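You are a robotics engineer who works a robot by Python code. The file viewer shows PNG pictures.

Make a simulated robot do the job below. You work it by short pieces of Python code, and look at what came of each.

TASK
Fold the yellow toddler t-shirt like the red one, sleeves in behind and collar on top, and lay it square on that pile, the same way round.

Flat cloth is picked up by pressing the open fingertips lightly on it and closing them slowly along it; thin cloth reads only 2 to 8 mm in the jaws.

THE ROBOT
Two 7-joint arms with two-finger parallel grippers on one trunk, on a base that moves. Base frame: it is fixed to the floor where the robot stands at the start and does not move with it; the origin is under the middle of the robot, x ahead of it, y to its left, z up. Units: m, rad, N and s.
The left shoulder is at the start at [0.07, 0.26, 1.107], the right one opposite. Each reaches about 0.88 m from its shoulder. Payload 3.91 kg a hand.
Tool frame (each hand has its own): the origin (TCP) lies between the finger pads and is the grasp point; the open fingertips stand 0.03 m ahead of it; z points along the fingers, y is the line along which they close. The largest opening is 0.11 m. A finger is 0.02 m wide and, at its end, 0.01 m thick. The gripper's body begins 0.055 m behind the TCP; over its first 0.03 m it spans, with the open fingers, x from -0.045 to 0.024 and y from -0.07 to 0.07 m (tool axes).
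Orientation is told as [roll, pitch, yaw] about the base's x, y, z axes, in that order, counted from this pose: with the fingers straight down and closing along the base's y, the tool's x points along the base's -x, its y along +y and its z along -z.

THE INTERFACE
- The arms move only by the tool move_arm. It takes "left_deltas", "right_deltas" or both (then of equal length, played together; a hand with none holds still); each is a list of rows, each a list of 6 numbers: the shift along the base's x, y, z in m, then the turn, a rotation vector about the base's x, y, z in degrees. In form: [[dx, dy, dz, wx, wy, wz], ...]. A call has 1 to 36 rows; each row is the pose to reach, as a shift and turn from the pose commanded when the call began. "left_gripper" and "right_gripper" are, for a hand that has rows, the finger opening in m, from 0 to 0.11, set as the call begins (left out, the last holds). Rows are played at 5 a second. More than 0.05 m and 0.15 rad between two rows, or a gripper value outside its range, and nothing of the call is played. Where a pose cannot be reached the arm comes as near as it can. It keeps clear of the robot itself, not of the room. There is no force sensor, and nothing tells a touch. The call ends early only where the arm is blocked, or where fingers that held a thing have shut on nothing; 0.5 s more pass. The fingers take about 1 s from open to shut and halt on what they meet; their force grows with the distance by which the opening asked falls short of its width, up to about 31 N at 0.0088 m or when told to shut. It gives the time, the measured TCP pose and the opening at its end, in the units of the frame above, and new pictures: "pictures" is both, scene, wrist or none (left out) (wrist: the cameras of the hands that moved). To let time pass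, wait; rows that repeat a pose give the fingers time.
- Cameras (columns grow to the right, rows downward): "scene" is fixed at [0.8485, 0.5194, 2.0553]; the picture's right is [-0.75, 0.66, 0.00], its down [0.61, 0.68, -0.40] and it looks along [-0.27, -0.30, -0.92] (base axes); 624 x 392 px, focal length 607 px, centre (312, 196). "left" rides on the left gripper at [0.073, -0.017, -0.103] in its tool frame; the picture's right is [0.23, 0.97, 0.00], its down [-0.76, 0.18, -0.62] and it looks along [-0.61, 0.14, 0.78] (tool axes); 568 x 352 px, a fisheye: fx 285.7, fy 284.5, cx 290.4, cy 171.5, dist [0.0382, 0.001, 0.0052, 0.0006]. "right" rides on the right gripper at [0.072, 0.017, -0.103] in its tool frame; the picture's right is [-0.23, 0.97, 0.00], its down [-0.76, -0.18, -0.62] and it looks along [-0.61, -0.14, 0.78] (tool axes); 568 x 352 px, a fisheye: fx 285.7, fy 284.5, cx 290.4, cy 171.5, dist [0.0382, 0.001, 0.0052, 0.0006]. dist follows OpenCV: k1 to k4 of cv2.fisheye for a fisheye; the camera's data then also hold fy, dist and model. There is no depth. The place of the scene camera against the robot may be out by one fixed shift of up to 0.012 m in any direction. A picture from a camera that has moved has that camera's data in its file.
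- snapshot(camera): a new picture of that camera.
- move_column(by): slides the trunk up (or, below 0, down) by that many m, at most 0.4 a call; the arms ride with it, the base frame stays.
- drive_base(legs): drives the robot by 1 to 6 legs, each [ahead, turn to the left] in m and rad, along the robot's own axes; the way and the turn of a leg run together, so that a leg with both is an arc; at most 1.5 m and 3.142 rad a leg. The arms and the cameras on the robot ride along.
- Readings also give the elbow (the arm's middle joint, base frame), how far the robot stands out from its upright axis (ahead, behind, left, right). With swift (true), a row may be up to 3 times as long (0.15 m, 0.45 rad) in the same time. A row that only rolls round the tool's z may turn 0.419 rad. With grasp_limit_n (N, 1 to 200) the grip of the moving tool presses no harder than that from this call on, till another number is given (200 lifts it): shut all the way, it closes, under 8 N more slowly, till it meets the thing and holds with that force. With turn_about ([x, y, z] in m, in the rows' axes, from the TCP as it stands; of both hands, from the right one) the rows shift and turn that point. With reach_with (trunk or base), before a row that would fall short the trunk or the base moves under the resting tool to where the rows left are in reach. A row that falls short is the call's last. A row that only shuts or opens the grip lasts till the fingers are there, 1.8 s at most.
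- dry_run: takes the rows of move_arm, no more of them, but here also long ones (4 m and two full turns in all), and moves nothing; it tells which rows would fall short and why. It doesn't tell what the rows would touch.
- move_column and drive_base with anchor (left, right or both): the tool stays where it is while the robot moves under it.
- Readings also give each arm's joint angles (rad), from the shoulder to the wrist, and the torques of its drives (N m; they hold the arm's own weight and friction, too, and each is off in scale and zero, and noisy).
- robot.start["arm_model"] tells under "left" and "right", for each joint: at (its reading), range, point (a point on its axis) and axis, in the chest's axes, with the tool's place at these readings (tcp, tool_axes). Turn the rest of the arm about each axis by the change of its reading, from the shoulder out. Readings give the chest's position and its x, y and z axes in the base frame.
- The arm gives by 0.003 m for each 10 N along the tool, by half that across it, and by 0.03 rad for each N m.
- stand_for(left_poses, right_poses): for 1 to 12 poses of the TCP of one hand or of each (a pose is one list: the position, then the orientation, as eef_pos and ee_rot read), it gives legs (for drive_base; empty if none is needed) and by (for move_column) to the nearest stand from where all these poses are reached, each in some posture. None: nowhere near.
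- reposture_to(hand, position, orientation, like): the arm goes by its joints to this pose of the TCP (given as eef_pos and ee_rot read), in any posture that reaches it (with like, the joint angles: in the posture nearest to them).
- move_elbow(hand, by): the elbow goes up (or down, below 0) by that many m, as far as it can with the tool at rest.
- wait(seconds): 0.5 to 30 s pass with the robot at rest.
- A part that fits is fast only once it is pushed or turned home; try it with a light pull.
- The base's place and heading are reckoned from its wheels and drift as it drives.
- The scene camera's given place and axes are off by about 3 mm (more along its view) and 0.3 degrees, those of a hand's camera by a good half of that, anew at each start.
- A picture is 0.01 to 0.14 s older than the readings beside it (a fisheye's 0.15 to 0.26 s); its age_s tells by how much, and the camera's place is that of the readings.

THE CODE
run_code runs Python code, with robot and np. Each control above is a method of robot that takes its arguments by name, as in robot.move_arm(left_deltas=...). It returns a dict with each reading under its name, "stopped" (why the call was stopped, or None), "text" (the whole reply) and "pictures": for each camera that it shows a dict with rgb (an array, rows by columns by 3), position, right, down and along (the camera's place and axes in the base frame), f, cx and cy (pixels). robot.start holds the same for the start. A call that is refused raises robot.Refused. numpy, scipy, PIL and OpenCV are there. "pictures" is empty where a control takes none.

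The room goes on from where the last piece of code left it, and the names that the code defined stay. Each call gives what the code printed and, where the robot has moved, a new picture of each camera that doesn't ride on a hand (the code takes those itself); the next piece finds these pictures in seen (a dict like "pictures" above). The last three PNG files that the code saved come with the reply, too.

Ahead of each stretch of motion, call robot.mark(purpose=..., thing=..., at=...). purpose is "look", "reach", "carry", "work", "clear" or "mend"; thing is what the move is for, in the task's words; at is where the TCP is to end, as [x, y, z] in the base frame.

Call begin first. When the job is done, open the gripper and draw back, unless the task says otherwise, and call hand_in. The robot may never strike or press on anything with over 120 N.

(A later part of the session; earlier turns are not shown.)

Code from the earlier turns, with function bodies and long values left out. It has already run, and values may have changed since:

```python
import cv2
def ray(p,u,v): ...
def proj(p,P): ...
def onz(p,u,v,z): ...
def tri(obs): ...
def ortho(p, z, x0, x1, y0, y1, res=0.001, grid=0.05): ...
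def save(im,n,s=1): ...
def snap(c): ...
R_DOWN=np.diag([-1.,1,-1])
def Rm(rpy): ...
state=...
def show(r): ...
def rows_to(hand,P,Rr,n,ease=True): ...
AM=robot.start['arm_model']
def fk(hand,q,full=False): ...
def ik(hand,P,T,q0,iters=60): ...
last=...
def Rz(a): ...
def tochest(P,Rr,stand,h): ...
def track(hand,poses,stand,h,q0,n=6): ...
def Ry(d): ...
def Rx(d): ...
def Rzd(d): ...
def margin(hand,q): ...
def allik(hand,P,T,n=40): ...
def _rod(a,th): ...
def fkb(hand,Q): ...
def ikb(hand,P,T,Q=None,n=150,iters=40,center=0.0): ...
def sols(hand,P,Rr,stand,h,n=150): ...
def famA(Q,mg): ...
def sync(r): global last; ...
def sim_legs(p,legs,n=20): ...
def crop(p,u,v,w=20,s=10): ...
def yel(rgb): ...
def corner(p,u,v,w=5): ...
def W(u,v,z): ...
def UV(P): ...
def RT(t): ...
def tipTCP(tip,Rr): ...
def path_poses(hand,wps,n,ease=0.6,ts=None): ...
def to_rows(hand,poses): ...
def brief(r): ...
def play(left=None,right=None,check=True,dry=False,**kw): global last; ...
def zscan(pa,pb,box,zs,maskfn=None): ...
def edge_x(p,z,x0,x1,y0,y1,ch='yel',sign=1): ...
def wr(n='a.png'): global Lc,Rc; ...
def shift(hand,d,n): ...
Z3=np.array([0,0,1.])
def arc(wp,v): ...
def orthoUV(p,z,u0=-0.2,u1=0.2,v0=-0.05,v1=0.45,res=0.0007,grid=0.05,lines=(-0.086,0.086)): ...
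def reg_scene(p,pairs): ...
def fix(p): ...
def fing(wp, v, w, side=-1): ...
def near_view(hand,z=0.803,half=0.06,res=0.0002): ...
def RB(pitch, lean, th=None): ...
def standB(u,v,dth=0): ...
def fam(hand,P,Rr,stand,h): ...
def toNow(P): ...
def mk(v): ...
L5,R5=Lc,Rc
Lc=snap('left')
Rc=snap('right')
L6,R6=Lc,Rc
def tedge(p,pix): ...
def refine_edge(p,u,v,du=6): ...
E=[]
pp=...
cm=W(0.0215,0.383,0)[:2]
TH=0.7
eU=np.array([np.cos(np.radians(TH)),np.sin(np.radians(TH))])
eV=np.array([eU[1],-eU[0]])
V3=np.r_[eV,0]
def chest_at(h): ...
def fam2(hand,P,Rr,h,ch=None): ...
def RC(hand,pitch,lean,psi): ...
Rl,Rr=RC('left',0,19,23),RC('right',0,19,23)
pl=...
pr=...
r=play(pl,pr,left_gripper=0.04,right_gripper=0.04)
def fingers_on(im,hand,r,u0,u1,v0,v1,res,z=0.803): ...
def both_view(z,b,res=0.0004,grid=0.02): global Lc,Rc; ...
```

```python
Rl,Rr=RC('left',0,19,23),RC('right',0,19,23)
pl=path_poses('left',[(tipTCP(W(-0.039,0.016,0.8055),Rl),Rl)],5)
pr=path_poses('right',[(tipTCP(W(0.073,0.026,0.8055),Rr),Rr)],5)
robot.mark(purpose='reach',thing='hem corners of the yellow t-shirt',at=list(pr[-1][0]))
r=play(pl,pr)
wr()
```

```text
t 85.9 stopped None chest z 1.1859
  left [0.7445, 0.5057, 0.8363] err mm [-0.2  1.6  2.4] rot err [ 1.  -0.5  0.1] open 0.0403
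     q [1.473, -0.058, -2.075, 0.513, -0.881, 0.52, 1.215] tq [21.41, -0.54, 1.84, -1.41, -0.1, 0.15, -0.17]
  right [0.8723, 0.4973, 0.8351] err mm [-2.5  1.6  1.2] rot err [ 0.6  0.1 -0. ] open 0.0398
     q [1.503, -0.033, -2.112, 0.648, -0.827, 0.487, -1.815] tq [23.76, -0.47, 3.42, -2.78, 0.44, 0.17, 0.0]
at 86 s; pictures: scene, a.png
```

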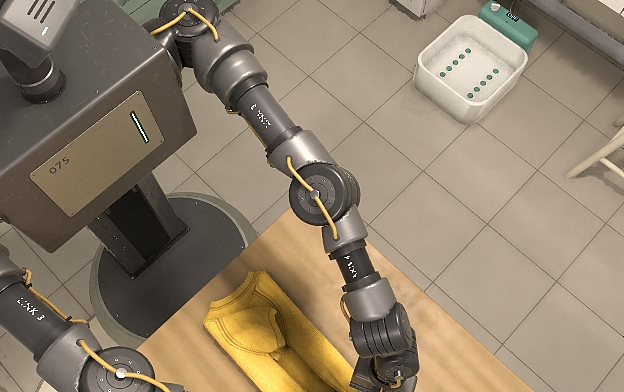

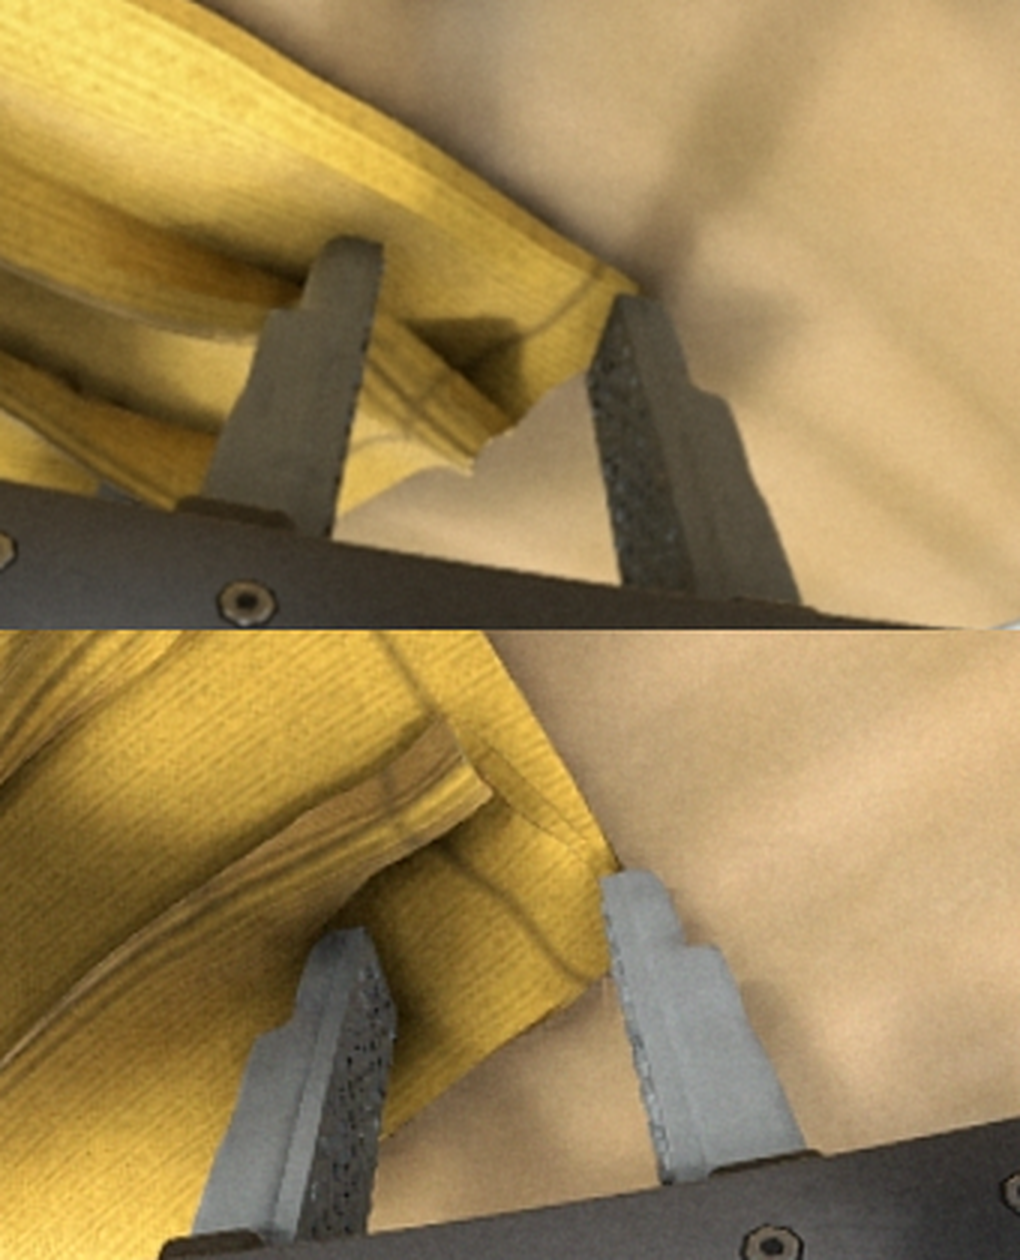

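```python
def nearaxis(hand):
    a=(state[hand][1]@R_DOWN)[:,1].copy();a[2]=0;a/=np.linalg.norm(a)
    return a if a@V3>0 else -a
aL,aR=nearaxis('left'),nearaxis('right')
robot.mark(purpose='work',thing='pinch the hem corners of the yellow t-shirt',at=list(state['right'][0]+0.013*aR))
r=play(shift('left',0.004*aL-0.0005*Z3,1),shift('right',0.004*aR-0.002*Z3,1),left_gripper=0.03,right_gripper=0.03)
r=play(shift('left',0.004*aL,1),shift('right',0.004*aR,1),left_gripper=0.019,right_gripper=0.019)
wr('b.png')
r=play(shift('left',0.005*aL,2),shift('right',0.005*aR,2),left_gripper=0.0,right_gripper=0.0)
wr()
```

```text
t 87.0 stopped None chest z 1.1858
  left [0.7456, 0.5017, 0.8361] err mm [-0.7  1.2  2.7] rot err [ 0.6 -0.8  0. ] open 0.0304
     q [1.475, -0.042, -2.051, 0.548, -0.887, 0.499, 1.216] tq [21.65, -1.53, 1.63, -1.75, 0.18, -0.02, -0.17]
  right [0.8709, 0.4936, 0.8344] err mm [-2.4  1.6  2.5] rot err [0.2 0.2 0.1] open 0.0297
     q [1.503, -0.026, -2.103, 0.667, -0.829, 0.478, -1.812] tq [22.03, -0.34, 3.53, -2.34, 0.26, 0.08, 0.0]
t 88.5 stopped None chest z 1.1858
  left [0.7476, 0.4979, 0.8363] err mm [-0.3  1.1  2.9] rot err [ 0.8 -0.4  0.2] open 0.0175
     q [1.48, -0.028, -2.026, 0.593, -0.897, 0.456, 1.229] tq [22.25, -1.5, 3.22, -0.77, 0.3, 0.15, -0.08]
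  right [0.869, 0.4892, 0.8345] err mm [-2.8  0.9  2.6] rot err [ 0.5  0.2 -0.2] open 0.0173
     q [1.508, -0.007, -2.08, 0.721, -0.831, 0.433, -1.794] tq [22.31, 0.52, 3.88, -2.43, 0.49, -0.32, 0.01]
t 89.3 stopped None chest z 1.1858
  left [0.7496, 0.4944, 0.8363] err mm [-0.3  2.2  2.9] rot err [ 0.8 -0.4 -0. ] open 0.0041
     q [1.484, -0.009, -2.002, 0.642, -0.901, 0.421, 1.236] tq [21.75, -1.32, 2.83, -0.89, 0.12, 0.27, -0.11]
  right [0.8676, 0.4857, 0.8344] err mm [-2.3  2.   2.5] rot err [ 0.3  0.3 -0. ] open 0.003
     q [1.511, 0.003, -2.068, 0.754, -0.834, 0.415, -1.785] tq [21.59, 0.24, 3.58, -1.55, 0.0, 0.15, 0.0]
at 89 s; pictures: scene, b.png, a.png
```

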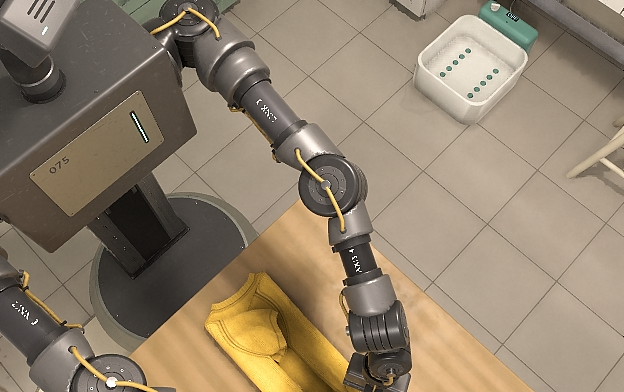

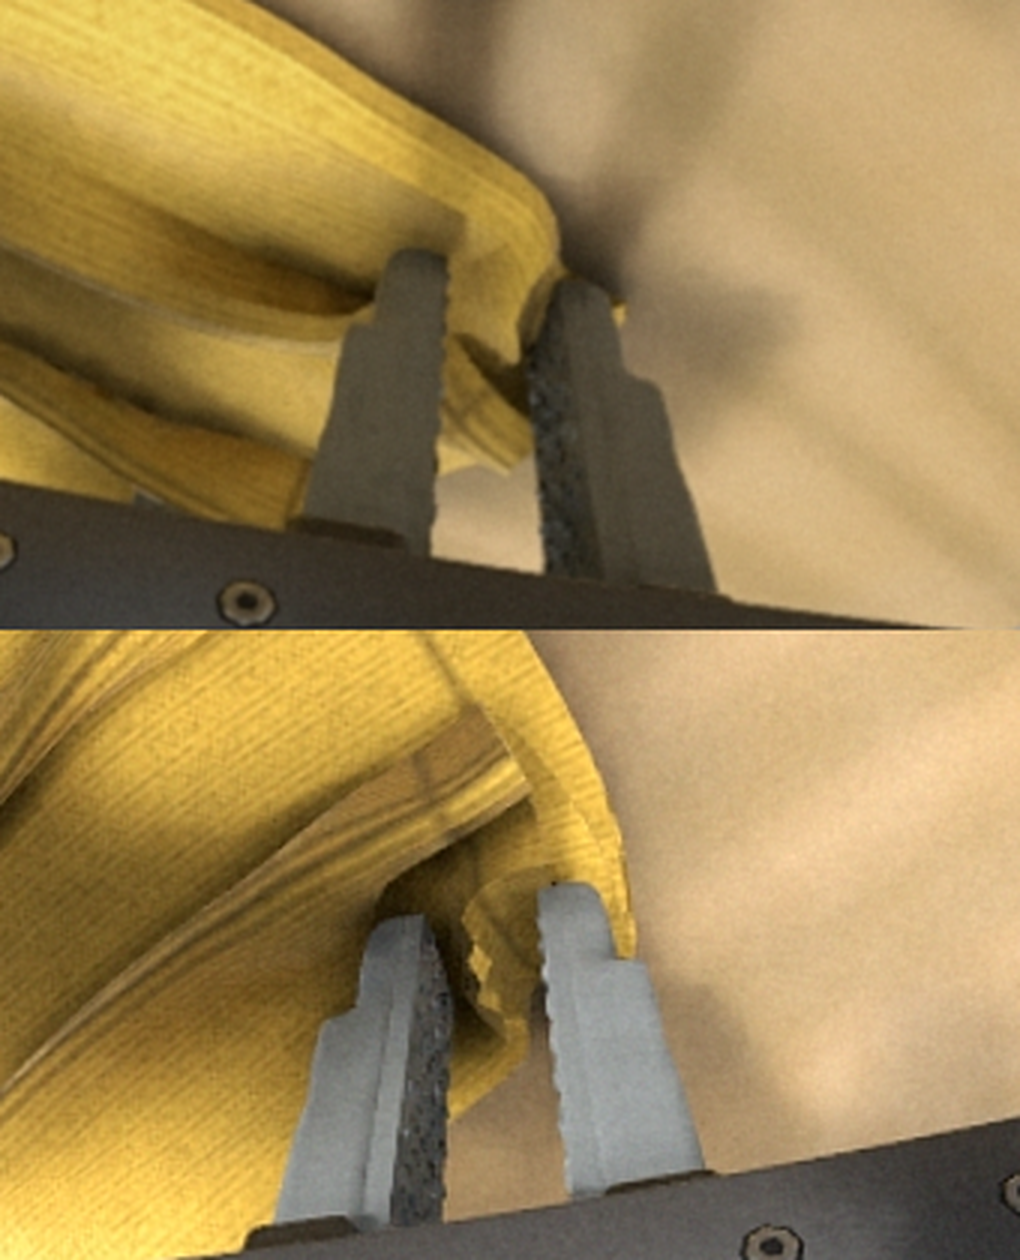

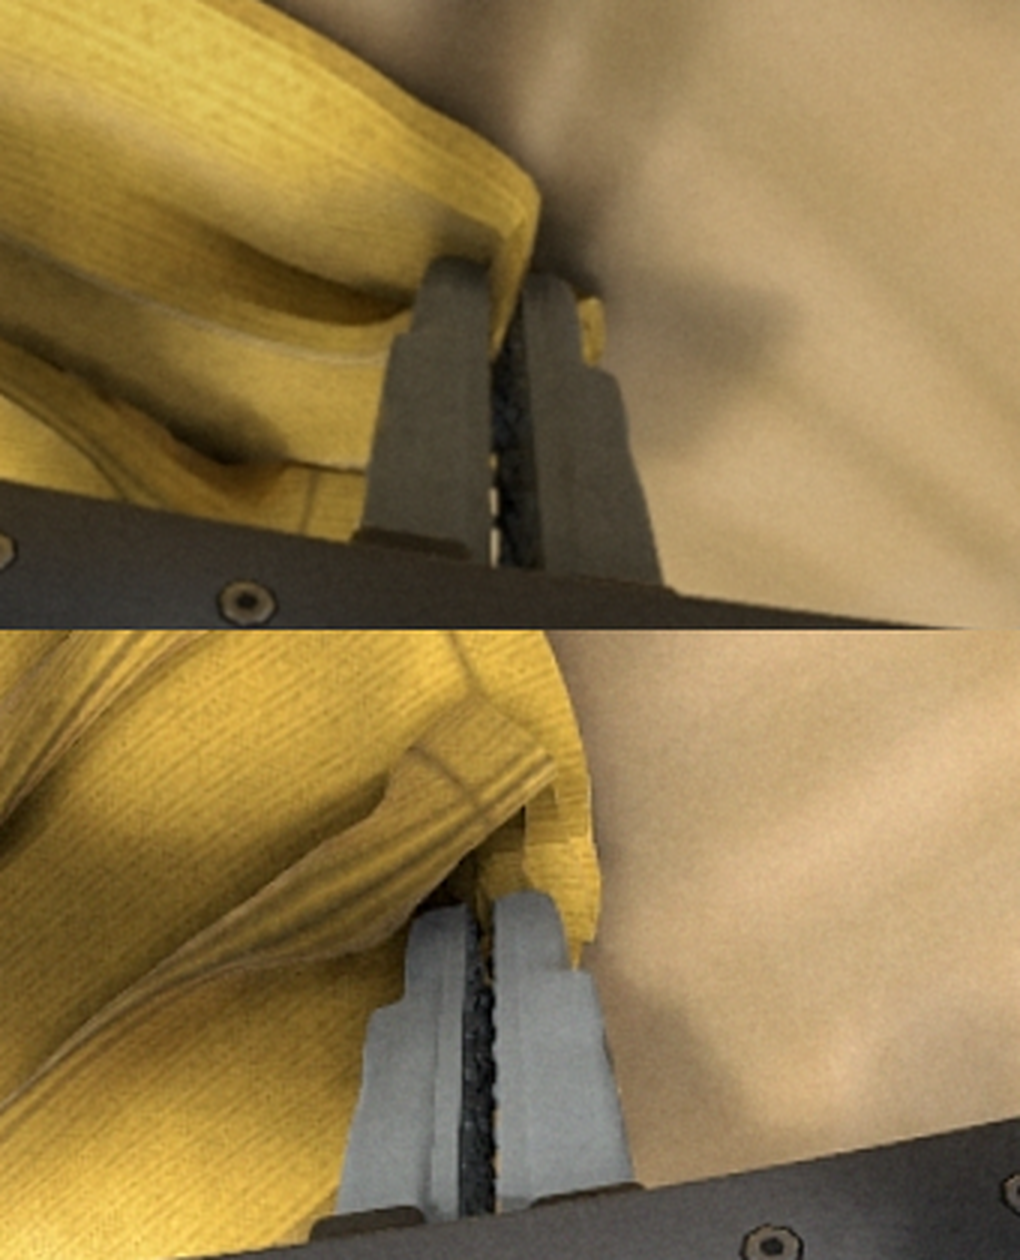

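```python
def tip(hand): return state[hand][0]-state[hand][1]@np.array([0,0,0.03])
print(UV(tip('left')),UV(tip('right')))
def arcB(hand,wp): 
    out=[]
    for u,v,z,p,l,ps in wp:
        Rr=RC(hand,p,l,ps);out.append((tipTCP(W(u,v,z),Rr),Rr))
    return out
ts=[0,0.17,0.34,0.51,0.68,0.85,1.0]
wl=arcB('left',[(-0.037,0.052,0.858,1,19,20),(-0.040,0.112,0.908,4,19,14),(-0.043,0.185,0.928,8,19,7),(-0.046,0.255,0.905,13,19,0),(-0.048,0.312,0.866,18,19,-6),(-0.049,0.341,0.838,22,19,-10)])
wr_=arcB('right',[(0.068,0.060,0.858,1,19,20),(0.066,0.116,0.908,4,19,14),(0.063,0.185,0.928,8,19,7),(0.060,0.252,0.905,13,19,0),(0.058,0.306,0.866,18,19,-6),(0.057,0.334,0.838,22,19,-10)])
pl=path_poses('left',wl,22,0.4,ts);pr=path_poses('right',wr_,22,0.4,ts)
robot.mark(purpose='work',thing='fold the yellow t-shirt in half, hem to shoulders',at=list(pr[-1][0]))
r=play(pl,pr)
if r: both_view(0.815,(-0.13,0.15,0.12,0.44),0.0005)
```

```text
[-0.0339205   0.02796656] [0.0679205  0.03796656]
t 94.8 stopped None chest z 1.1862
  left [0.7379, 0.1749, 0.8645] err mm [-0.2  1.1 -0.4] rot err [ 0.3 -0.1  0.1] open 0.0039
     q [1.513, 0.34, -1.892, 2.381, -1.157, -0.691, 1.682] tq [16.84, -1.34, 5.79, 2.33, 0.19, -0.23, -0.12]
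  right [0.8606, 0.1846, 0.8652] err mm [-2.7  2.3  0.3] rot err [-0.  -0.1  0.1] open 0.003
     q [1.634, 0.192, -2.028, 2.297, -0.993, -0.653, -1.421] tq [17.57, 0.26, 6.07, 1.26, 0.26, -0.35, 0.0]
at 95 s; pictures: scene, a.png, b.png, c.png
```

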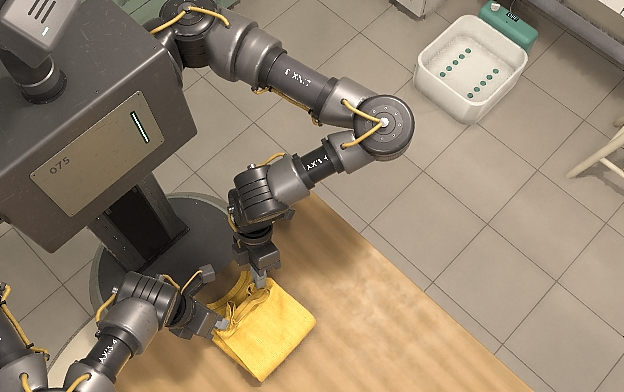

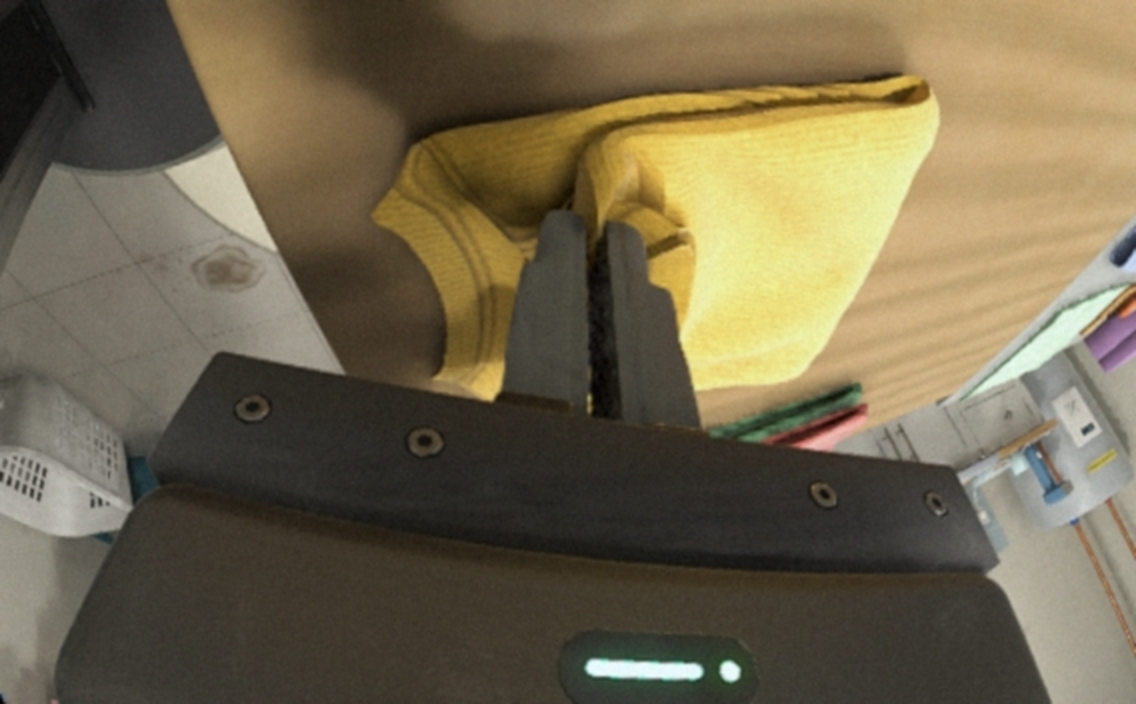

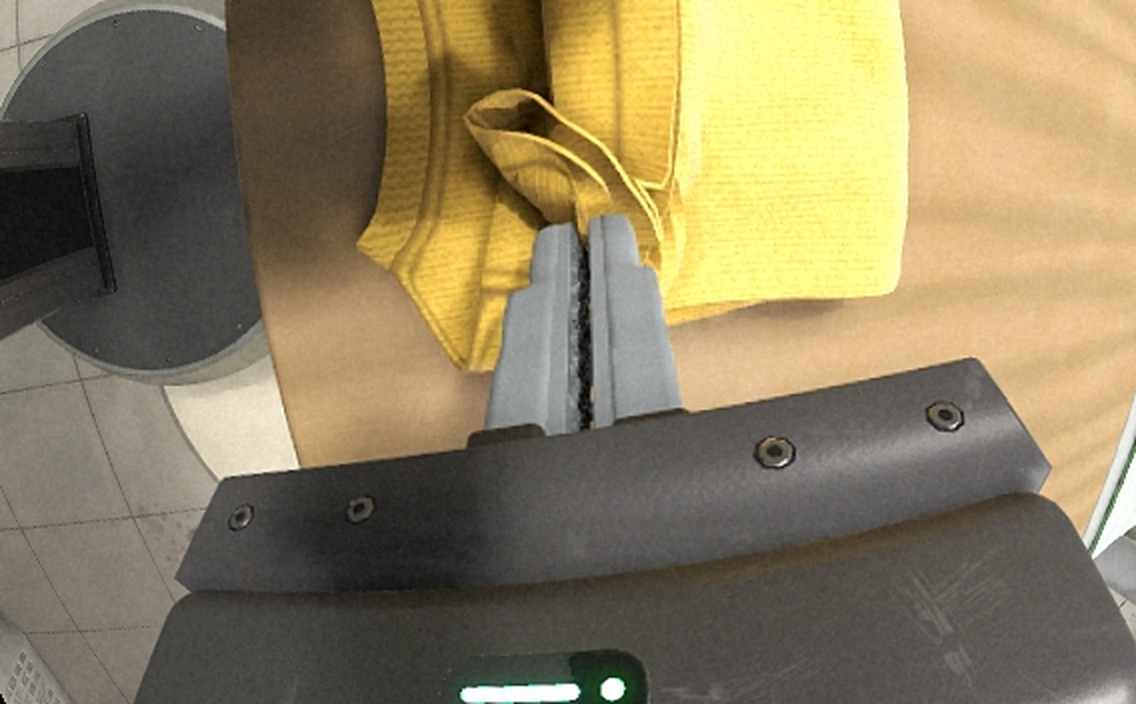

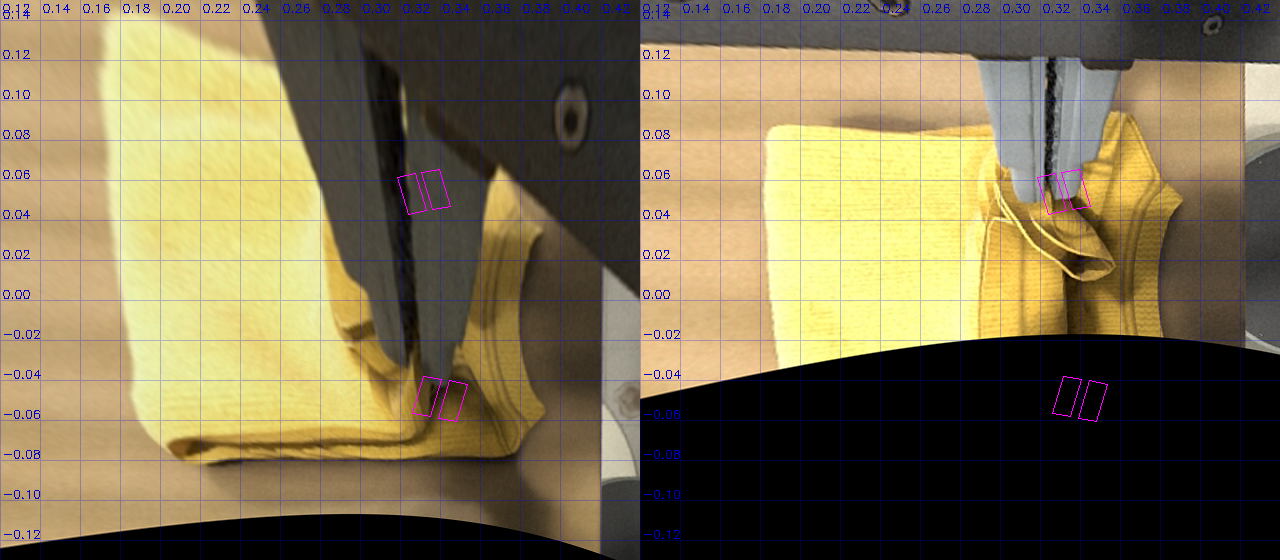

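```python
a=orthoUV(R6,0.838,0.19,0.44,0.01,0.30,0.0005,0.02,());b=orthoUV(R5,0.838,0.19,0.44,0.01,0.30,0.0005,0.02,())
save(np.hstack([a,b]),'a.png')
base=np.array(last['robot x, y, heading']);print(base,UV(base),last['chest axes'])
def chest_turn(d,h,tilt=0.015):
    A=Rz(base[2]+np.radians(d));c=np.array([base[0],base[1],h])-A[:,0]*tilt*h*0.8;return c,A
for d in (-15,-22,-28):
  for h in (1.186,1.26):
    ch=chest_turn(d,h);print('==',d,h)
    for name,ul,ur,v,z,p,l,ps in [('pick',-0.055,0.066,0.21,0.808,0,14,0),('lift',-0.055,0.066,0.27,1.03,10,14,0),('over',0.255,0.376,0.05,1.03,25,14,0),('mid',0.255,0.376,0.15,0.95,35,14,0),('lay',0.255,0.376,0.25,0.86,45,14,0)]:
        Rl,Rr=RC('left',p,l,ps),RC('right',p,l,ps)
        print('  ',name,fam2('left',tipTCP(W(ul,v,z),Rl),Rl,h,ch),fam2('right',tipTCP(W(ur,v,z),Rr),Rr,h,ch))
```

```text
[ 0.8224 -0.1907  1.585 ] [0.02121066 0.71555292] [[-0.0132, 0.9998, 0.0156], [-0.9999, -0.0132, -0.0001], [0.0001, -0.0156, 0.9999]]
== -15 1.186
   pick 0.52[ 1.6  0.7 -2.   2.  -0.9 -0.1  1.5] 0.30[ 1.5 -0.1 -1.9  1.2 -1.1  0.1 -2. ]
   lift 0.10[ 2.5  0.5 -2.4  2.4 -0.6  0.1  2. ] 0.44[ 2.1  0.  -1.8  1.8 -1.   0.2 -1.5]
   over 0.21[ 1.8 -0.2 -1.8  0.8 -1.2  0.   1.2] 0.45[ 1.9  0.3 -2.   1.  -0.9  0.4 -2.6]
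   mid 0.24[ 1.8 -0.2 -1.8  1.4 -1.2 -0.4  1.8] 0.55[ 1.8  0.7 -1.9  1.8 -0.7 -0.1 -2.4]
   lay 0.01[ 1.6 -0.4 -2.   1.6 -1.5 -0.7  2.3] 0.26[ 1.7  0.9 -2.2  2.1 -0.2 -0.5 -2.7]
== -15 1.26
   pick 0.57[ 1.4  0.7 -1.9  1.8 -0.9 -0.2  1.3] 0.28[ 1.3 -0.1 -1.7  1.  -1.2 -0.1 -2.3]
   lift 0.09[ 2.3  0.5 -2.5  2.4 -0.6 -0.1  1.9] 0.42[ 1.9  0.  -1.8  1.9 -1.   0.1 -1.5]
   over 0.23[ 1.6 -0.2 -1.6  0.8 -1.2 -0.3  1.1] 0.46[ 1.8  0.4 -2.   1.1 -0.8  0.4 -2.5]
   mid 0.25[ 1.5 -0.1 -1.8  1.4 -1.2 -0.6  1.6] 0.49[ 1.7  0.7 -2.1  1.7 -0.5 -0.2 -2.5]
   lay 0.37[ 0.8 -0.  -1.5  1.6 -0.  -1.6  0.1] 0.09[ 1.4  0.9 -2.2  2.  -0.  -0.5 -2.9]
== -22 1.186
   pick 0.45[ 1.6  0.8 -2.   2.1 -0.9 -0.2  1.5] 0.12[ 1.4 -0.3 -1.7  1.  -1.2  0.1 -2.3]
   lift -- 0.32[ 2.  -0.1 -1.6  1.7 -1.1  0.2 -1.7]
   over 0.39[ 2.  -0.  -2.   1.1 -1.1  0.1  1.5] 0.42[ 1.9  0.1 -2.1  0.8 -0.8  0.6 -2.5]
   mid 0.32[ 1.9 -0.1 -2.1  1.6 -1.1 -0.3  2. ] 0.54[ 1.8  0.5 -2.   1.6 -0.6 -0.  -2.4]
   lay 0.02[ 1.7 -0.4 -2.2  1.7 -1.4 -0.6  2.5] 0.31[ 1.7  0.7 -2.2  2.  -0.2 -0.5 -2.7]
== -22 1.26
   pick 0.58[ 1.4  0.8 -1.9  1.9 -0.9 -0.3  1.4] 0.07[ 1.3 -0.3 -1.8  0.8 -1.1  0.1 -2.4]
   lift -- 0.30[ 1.8 -0.1 -1.7  1.7 -1.1  0.1 -1.7]
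   over 0.41[ 1.8  0.  -2.   1.1 -1.  -0.   1.5] 0.44[ 1.8  0.1 -2.1  0.8 -0.7  0.5 -2.6]
   mid 0.32[ 1.7 -0.1 -2.1  1.5 -1.1 -0.5  1.9] 0.41[ 1.6  0.5 -1.9  1.6 -0.6 -0.1 -2.6]
   lay 0.35[ 0.8  0.1 -1.5  1.7 -0.1 -1.7  0.2] 0.14[ 1.4  0.7 -2.2  1.9 -0.1 -0.5 -2.9]
== -28 1.186
   pick 0.36[ 1.5  1.  -1.9  2.2 -1.  -0.2  1.5] --
   lift -- 0.21[ 2.  -0.2 -1.6  1.6 -1.1  0.3 -1.8]
   over 0.43[ 2.   0.1 -2.1  1.3 -1.   0.1  1.7] 0.26[ 1.8 -0.1 -2.3  0.5 -0.7  0.9 -2.5]
   mid 0.38[ 2.   0.  -2.2  1.7 -1.1 -0.3  2.1] 0.53[ 1.8  0.4 -2.   1.5 -0.6  0.  -2.5]
   lay 0.05[ 1.8 -0.3 -2.2  1.8 -1.4 -0.6  2.7] 0.33[ 1.7  0.6 -2.2  1.9 -0.2 -0.4 -2.7]
== -28 1.26
   pick 0.51[ 1.2  1.  -1.8  2.  -1.  -0.3  1.4] --
   lift -- 0.20[ 1.7 -0.2 -1.6  1.6 -1.2  0.1 -1.8]
   over 0.39[ 1.8  0.2 -2.   1.3 -1.1 -0.1  1.6] 0.27[ 1.7 -0.1 -2.3  0.5 -0.6  0.7 -2.5]
   mid 0.39[ 1.8 -0.  -2.2  1.7 -1.1 -0.5  2.1] 0.44[ 1.7  0.3 -2.   1.4 -0.5 -0.  -2.6]
   lay 0.03[ 1.5 -0.3 -2.3  1.7 -1.4 -0.8  2.6] 0.23[ 1.5  0.5 -2.3  1.8 -0.  -0.4 -2.8]
at 95 s; pictures: a.png
```

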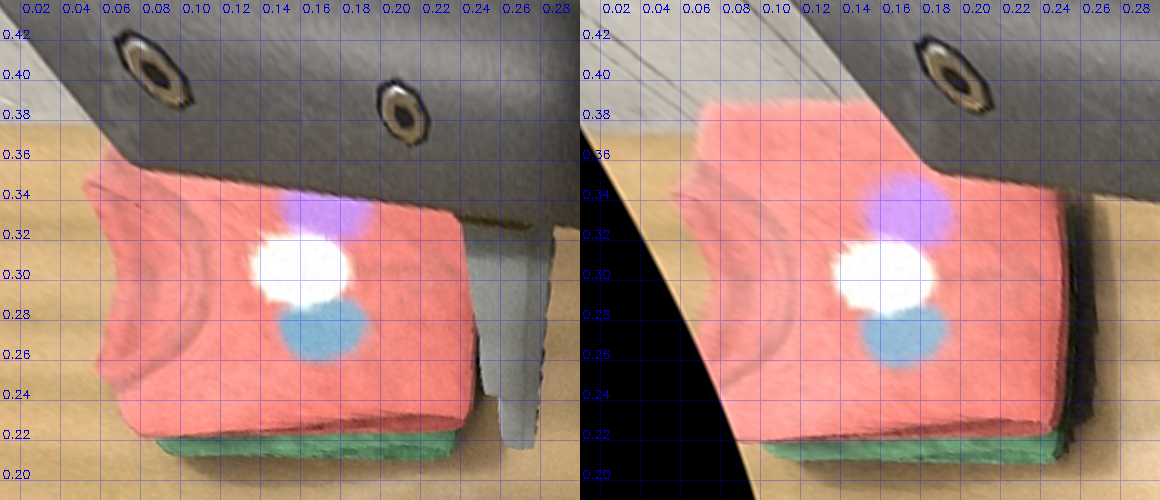

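```python
pl=path_poses('left',arcB('left',[(-0.050,0.353,0.831,22,19,-10)]),3,0.2)
pr=path_poses('right',arcB('right',[(0.058,0.350,0.831,22,19,-10)]),3,0.2)
robot.mark(purpose='work',thing='fold the yellow t-shirt in half, hem to shoulders',at=list(pr[-1][0]))
r=play(pl,pr)
if r:
    ts=[0,0.22,0.45,0.72,1]
    pl=path_poses('left',arcB('left',[(-0.052,0.360,0.845,19,19,-10),(-0.055,0.352,0.877,12,18,-8),(-0.056,0.285,0.897,4,16,-3),(-0.056,0.222,0.885,0,14,0)]),12,0.4,ts)
    pr=path_poses('right',arcB('right',[(0.060,0.358,0.845,19,19,-10),(0.063,0.351,0.877,12,18,-8),(0.066,0.285,0.897,4,16,-3),(0.066,0.222,0.885,0,14,0)]),12,0.4,ts)
    robot.mark(purpose='clear',thing='hem of the yellow t-shirt',at=list(pr[-1][0]))
    r=play(pl,pr,left_gripper=0.022,right_gripper=0.022)
both_view(0.815,(-0.13,0.15,0.12,0.44),0.0005)
```

```text
t 96.0 stopped None chest z 1.1862
  left [0.7368, 0.1631, 0.8579] err mm [-0.5  1.3 -0. ] rot err [ 0.1 -0.1  0.1] open 0.0039
     q [1.497, 0.321, -1.913, 2.407, -1.173, -0.733, 1.728] tq [17.14, -1.12, 5.81, 2.41, 0.19, -0.09, -0.18]
  right [0.8618, 0.1686, 0.8576] err mm [-2.6  2.3 -0.3] rot err [-0.1  0.   0.1] open 0.003
     q [1.614, 0.161, -2.049, 2.332, -1.018, -0.705, -1.354] tq [16.84, -0.19, 5.87, 1.53, 0.18, -0.29, -0.03]
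t 98.9 stopped None chest z 1.1864
  left [0.7313, 0.3028, 0.9133] err mm [-0.6  1.  -0.8] rot err [-0.1 -0.5 -0.3] open 0.0221
     q [1.672, 0.363, -1.822, 1.768, -1.094, 0.11, 1.414] tq [20.79, -1.43, 7.96, 0.08, 0.48, 0.21, -0.12]
  right [0.8666, 0.3055, 0.914] err mm [-1.8  2.  -0.1] rot err [-0.1  0.1  0.1] open 0.0219
     q [1.766, 0.248, -1.979, 1.735, -0.941, 0.166, -1.63] tq [20.96, 1.11, 7.59, -1.02, 0.57, -0.08, 0.07]
at 99 s; pictures: scene, a.png, b.png, c.png
```

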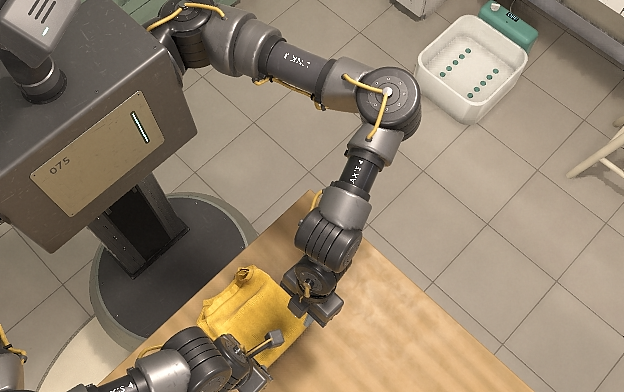

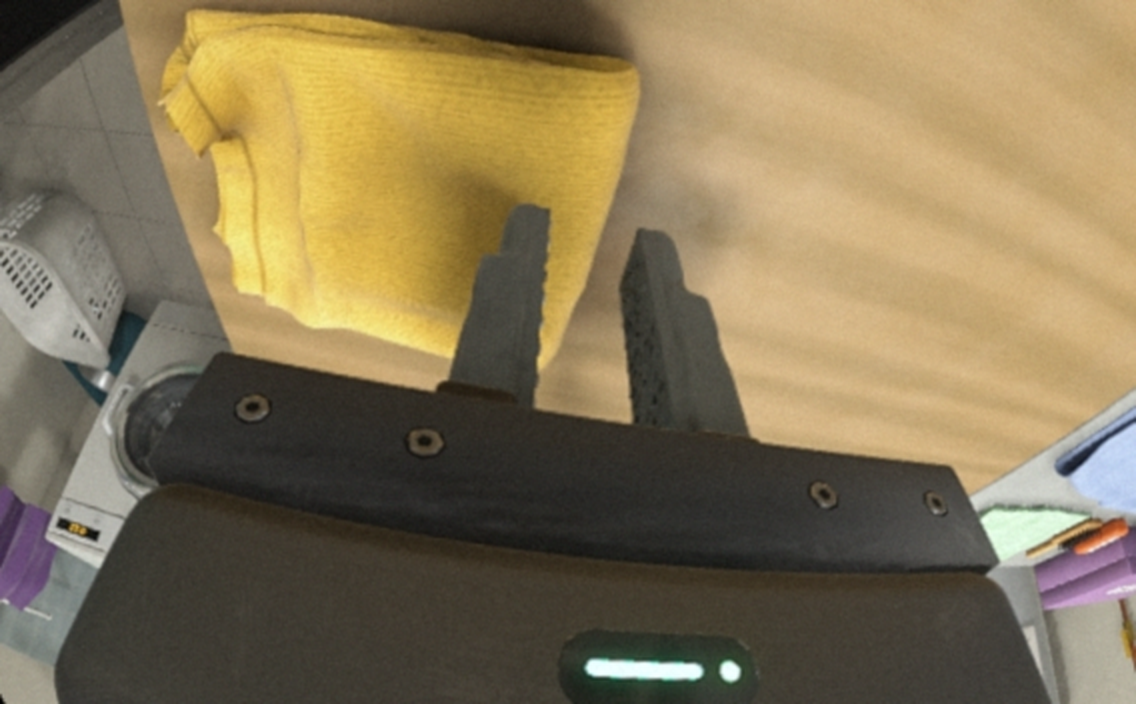

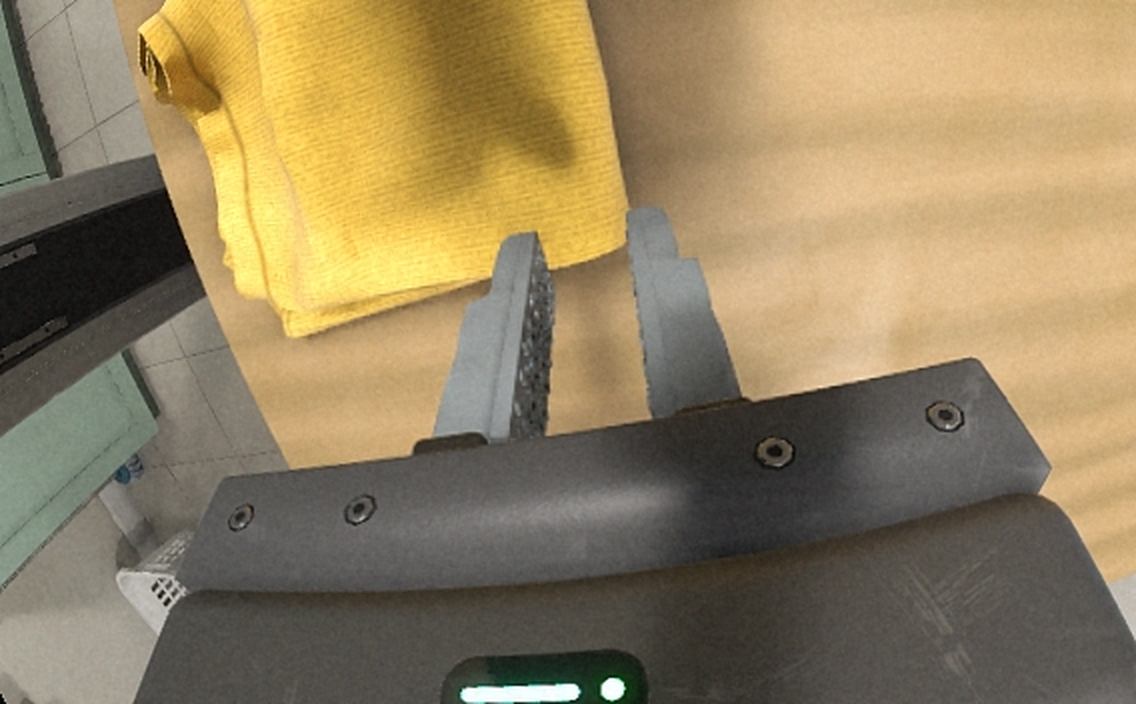

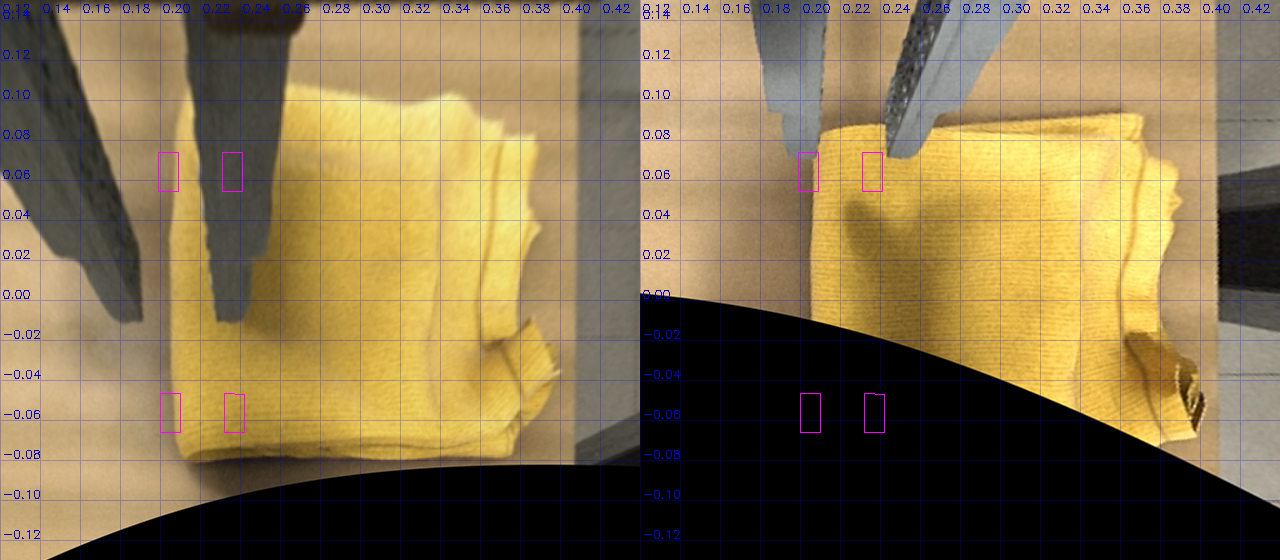

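```python
L7,R7=Lc,Rc;S7=snap('scene')
robot.mark(purpose='reach',thing='folded yellow t-shirt',at=list(state['right'][0]))
r=robot.drive_base(legs=[[0.0,float(np.radians(-17))]],anchor='both');print(r['stopped']);brief(r);sync(r)
print(r['robot x, y, heading'],r['chest position'],r['chest axes'])
both_view(0.815,(-0.13,0.15,0.12,0.44),0.0005)
```

```text
None
t 102.3 stopped None chest z 1.1854
  left [0.7281, 0.3018, 0.914] err mm [-3.8  0.  -0.1] rot err [-0.1 -0.1  0.4] open 0.0221
     q [1.695, 0.766, -1.838, 2.096, -1.129, -0.007, 1.613] tq [17.44, -2.54, 7.23, 0.44, 0.51, 0.21, -0.09]
  right [0.8632, 0.305, 0.9137] err mm [-5.2  1.5 -0.4] rot err [0.1 0.2 0.4] open 0.0219
     q [1.749, -0.141, -1.972, 1.368, -0.937, 0.346, -1.838] tq [20.37, 2.44, 7.04, -1.92, 0.47, 0.01, 0.01]
[0.8241, -0.1933, 1.295] [0.8174, -0.2091, 1.1854] [[0.2739, 0.9616, 0.0156], [-0.9618, 0.2739, -0.0003], [-0.0046, -0.015, 0.9999]]
at 102 s; pictures: scene, a.png, b.png, c.png
```

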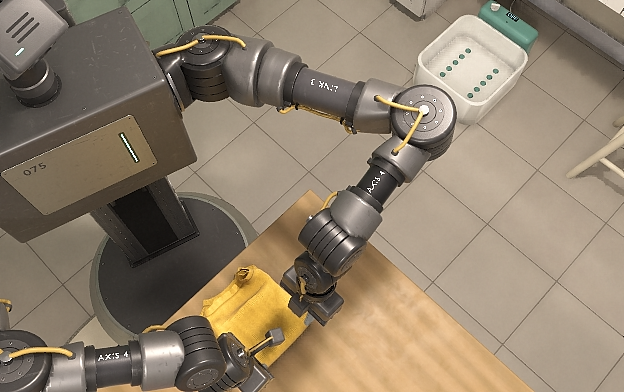

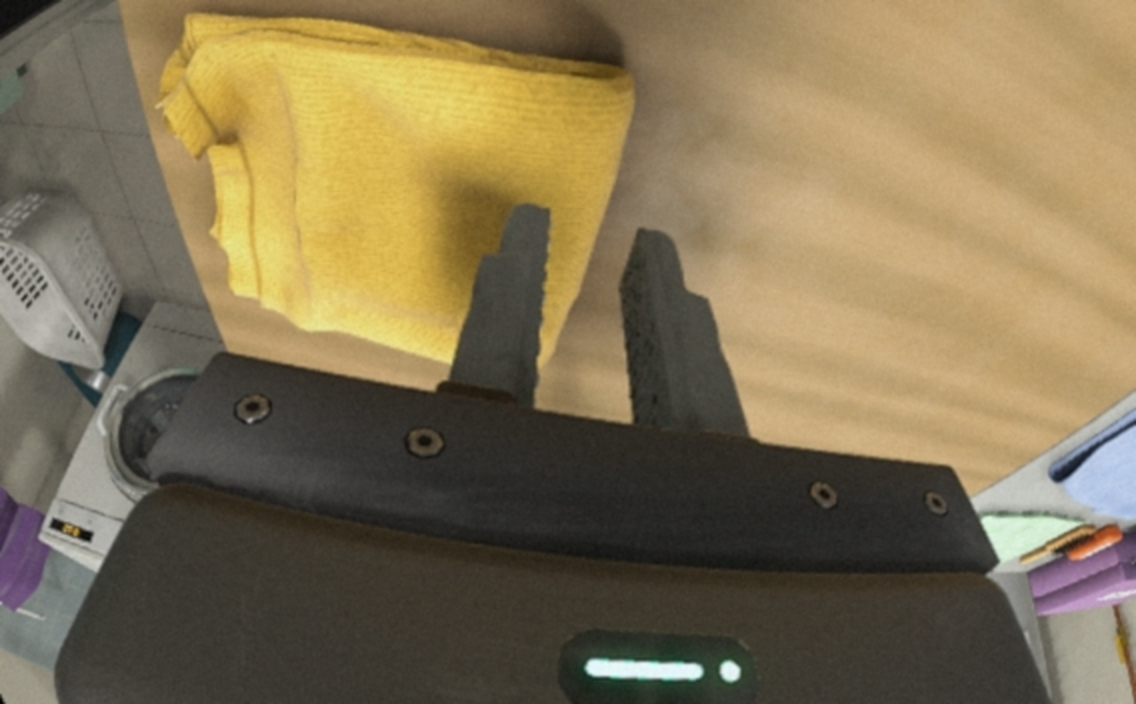

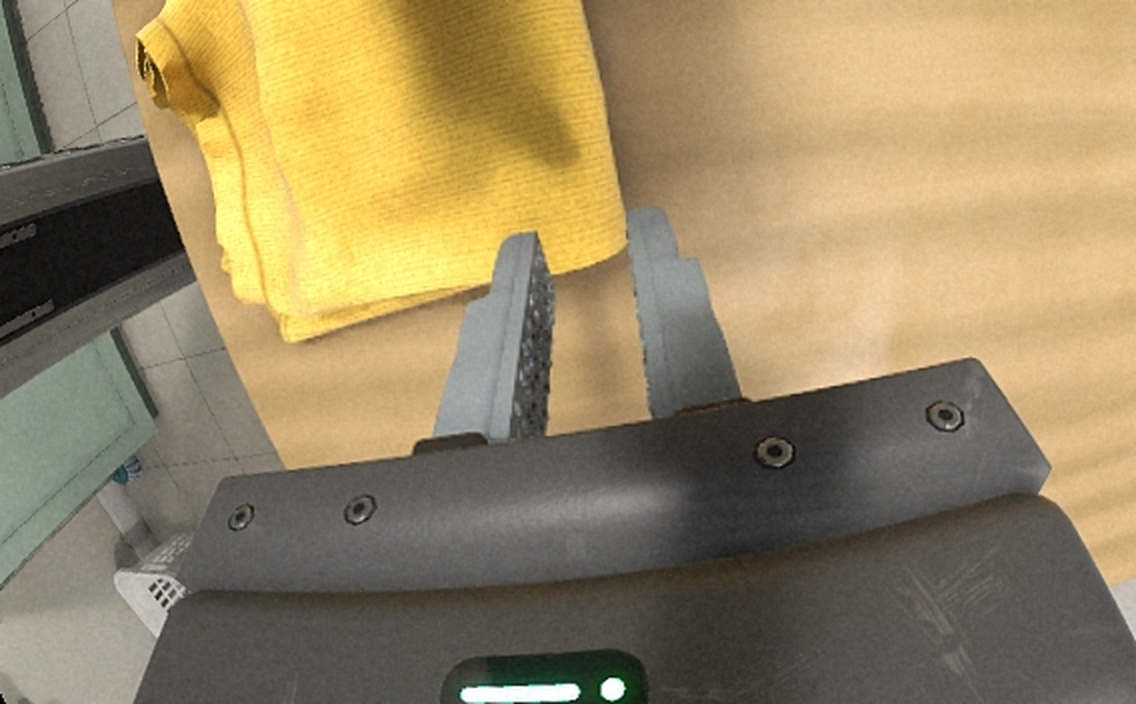

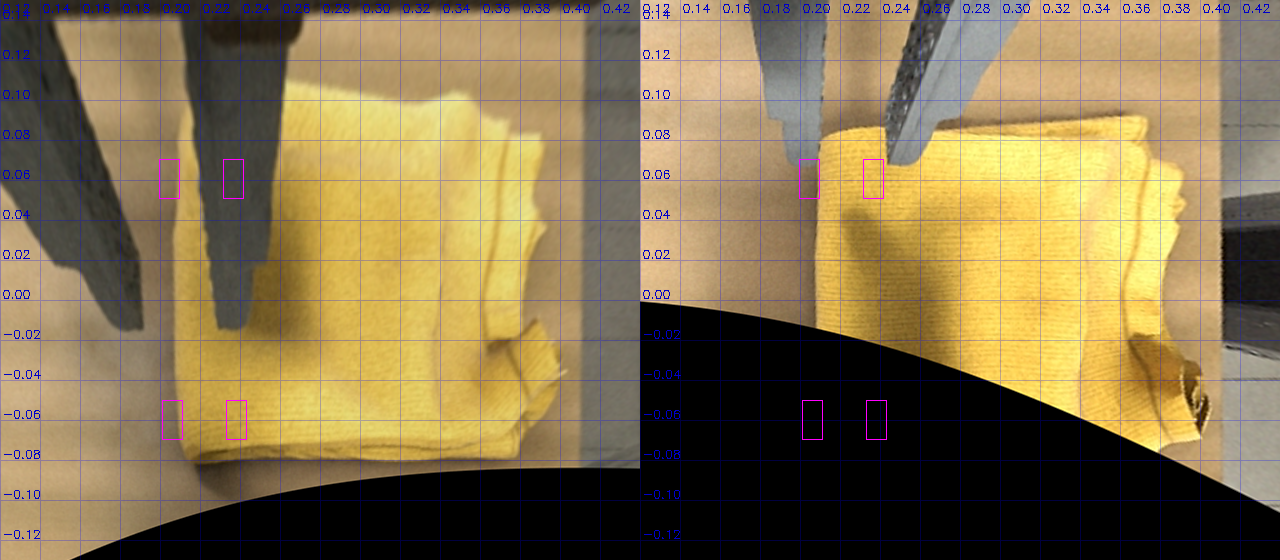

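```python
pl=path_poses('left',arcB('left',[(-0.0545,0.2275,0.8075,0,14,0)]),6,0.6)
pr=path_poses('right',arcB('right',[(0.0635,0.2275,0.8075,0,14,0)]),6,0.6)
robot.mark(purpose='reach',thing='folded end of the yellow t-shirt',at=list(pr[-1][0]))
r=play(pl,pr,left_gripper=0.04,right_gripper=0.04)
wr()
```

```text
t 103.9 stopped None chest z 1.1857
  left [0.7331, 0.2965, 0.8404] err mm [-0.4  0.2  3.8] rot err [ 0.  -0.3 -0.2] open 0.0396
     q [1.518, 0.738, -1.868, 2.018, -1.038, -0.15, 1.508] tq [13.67, -1.11, 4.44, 1.51, 0.13, 0.45, -0.14]
  right [0.8663, 0.298, 0.839] err mm [0.3 0.1 2.4] rot err [0.3 0.3 0.3] open 0.0398
     q [1.611, -0.154, -2.047, 1.326, -0.867, 0.246, -1.881] tq [19.22, 0.73, 5.86, -1.17, 0.28, 0.08, 0.03]
at 104 s; pictures: scene, a.png
```

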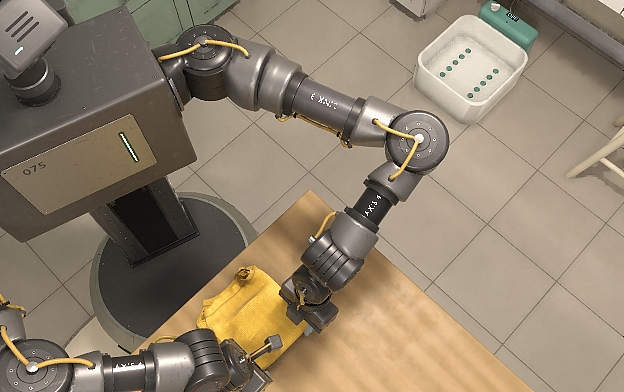

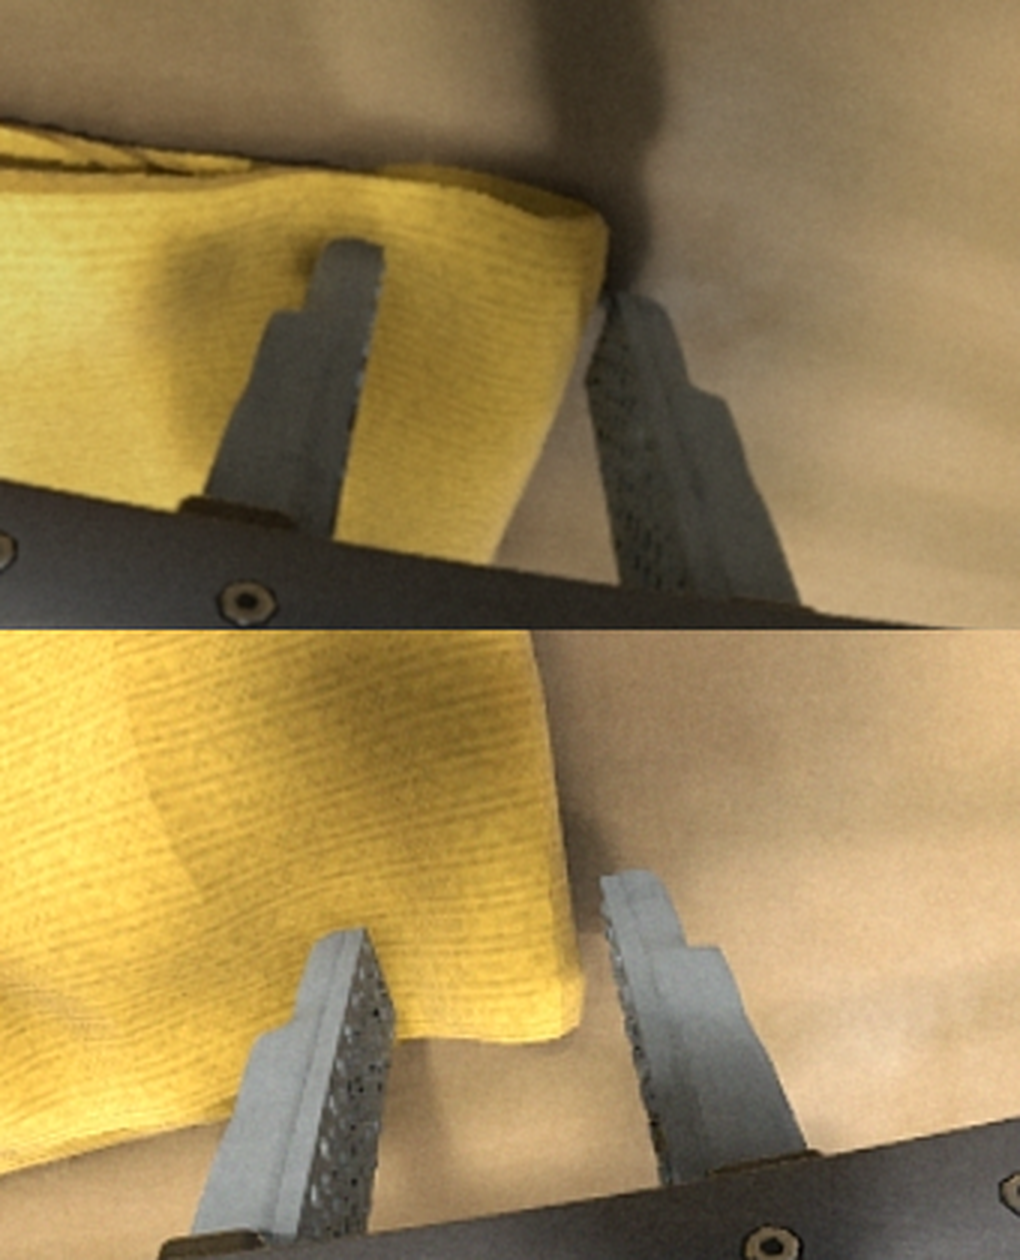

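```python
robot.mark(purpose='work',thing='pinch the folded end of the yellow t-shirt',at=list(state['right'][0]+0.014*V3))
r=play(shift('left',0.0045*V3+0.0005*Z3,1),shift('right',0.0045*V3,1),left_gripper=0.03,right_gripper=0.03)
r=play(shift('left',0.0045*V3,1),shift('right',0.0045*V3,1),left_gripper=0.02,right_gripper=0.02)
wr('b.png')
r=play(shift('left',0.005*V3,2),shift('right',0.005*V3,2),left_gripper=0.0,right_gripper=0.0)
wr()
```

```text
t 104.7 stopped None chest z 1.1854
  left [0.7337, 0.2917, 0.8408] err mm [ 0.2 -0.1  3.7] rot err [ 0.3 -0.1 -0.2] open 0.0301
     q [1.518, 0.737, -1.868, 2.039, -1.044, -0.166, 1.527] tq [15.01, -0.81, 4.7, 1.09, -0.02, -0.03, -0.14]
  right [0.8661, 0.2935, 0.8385] err mm [0.1 0.1 1.9] rot err [ 0.  -0.  -0.2] open 0.0299
     q [1.613, -0.15, -2.042, 1.347, -0.874, 0.234, -1.862] tq [19.22, 0.88, 5.72, -0.6, 0.14, 0.17, 0.0]
t 105.7 stopped None chest z 1.1854
  left [0.7341, 0.2876, 0.8409] err mm [0.5 0.3 3.8] rot err [-0.   0.1 -0.2] open 0.0207
     q [1.518, 0.735, -1.868, 2.049, -1.049, -0.168, 1.539] tq [14.54, -1.35, 4.72, 1.21, 0.0, 0.15, -0.12]
  right [0.8666, 0.2887, 0.8391] err mm [ 0.5 -0.2  2.5] rot err [ 0.2  0.1 -0.2] open 0.0205
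     q [1.613, -0.14, -2.037, 1.375, -0.874, 0.216, -1.85] tq [19.27, 0.88, 5.7, -1.3, 0.13, -0.02, -0.01]
t 106.8 stopped None chest z 1.1854
  left [0.7341, 0.2826, 0.8412] err mm [0.5 0.3 4.1] rot err [ 0.1 -0.2 -0.3] open 0.0083
     q [1.515, 0.737, -1.866, 2.07, -1.049, -0.18, 1.553] tq [13.2, -1.07, 3.94, 1.26, -0.17, 0.21, -0.1]
  right [0.866, 0.284, 0.8391] err mm [-0.2  0.1  2.5] rot err [ 0.2  0.1 -0.2] open 0.0069
     q [1.614, -0.134, -2.033, 1.398, -0.874, 0.202, -1.838] tq [18.57, 0.23, 5.44, -0.79, -0.15, 0.26, 0.06]
at 107 s; pictures: scene, b.png, a.png
```

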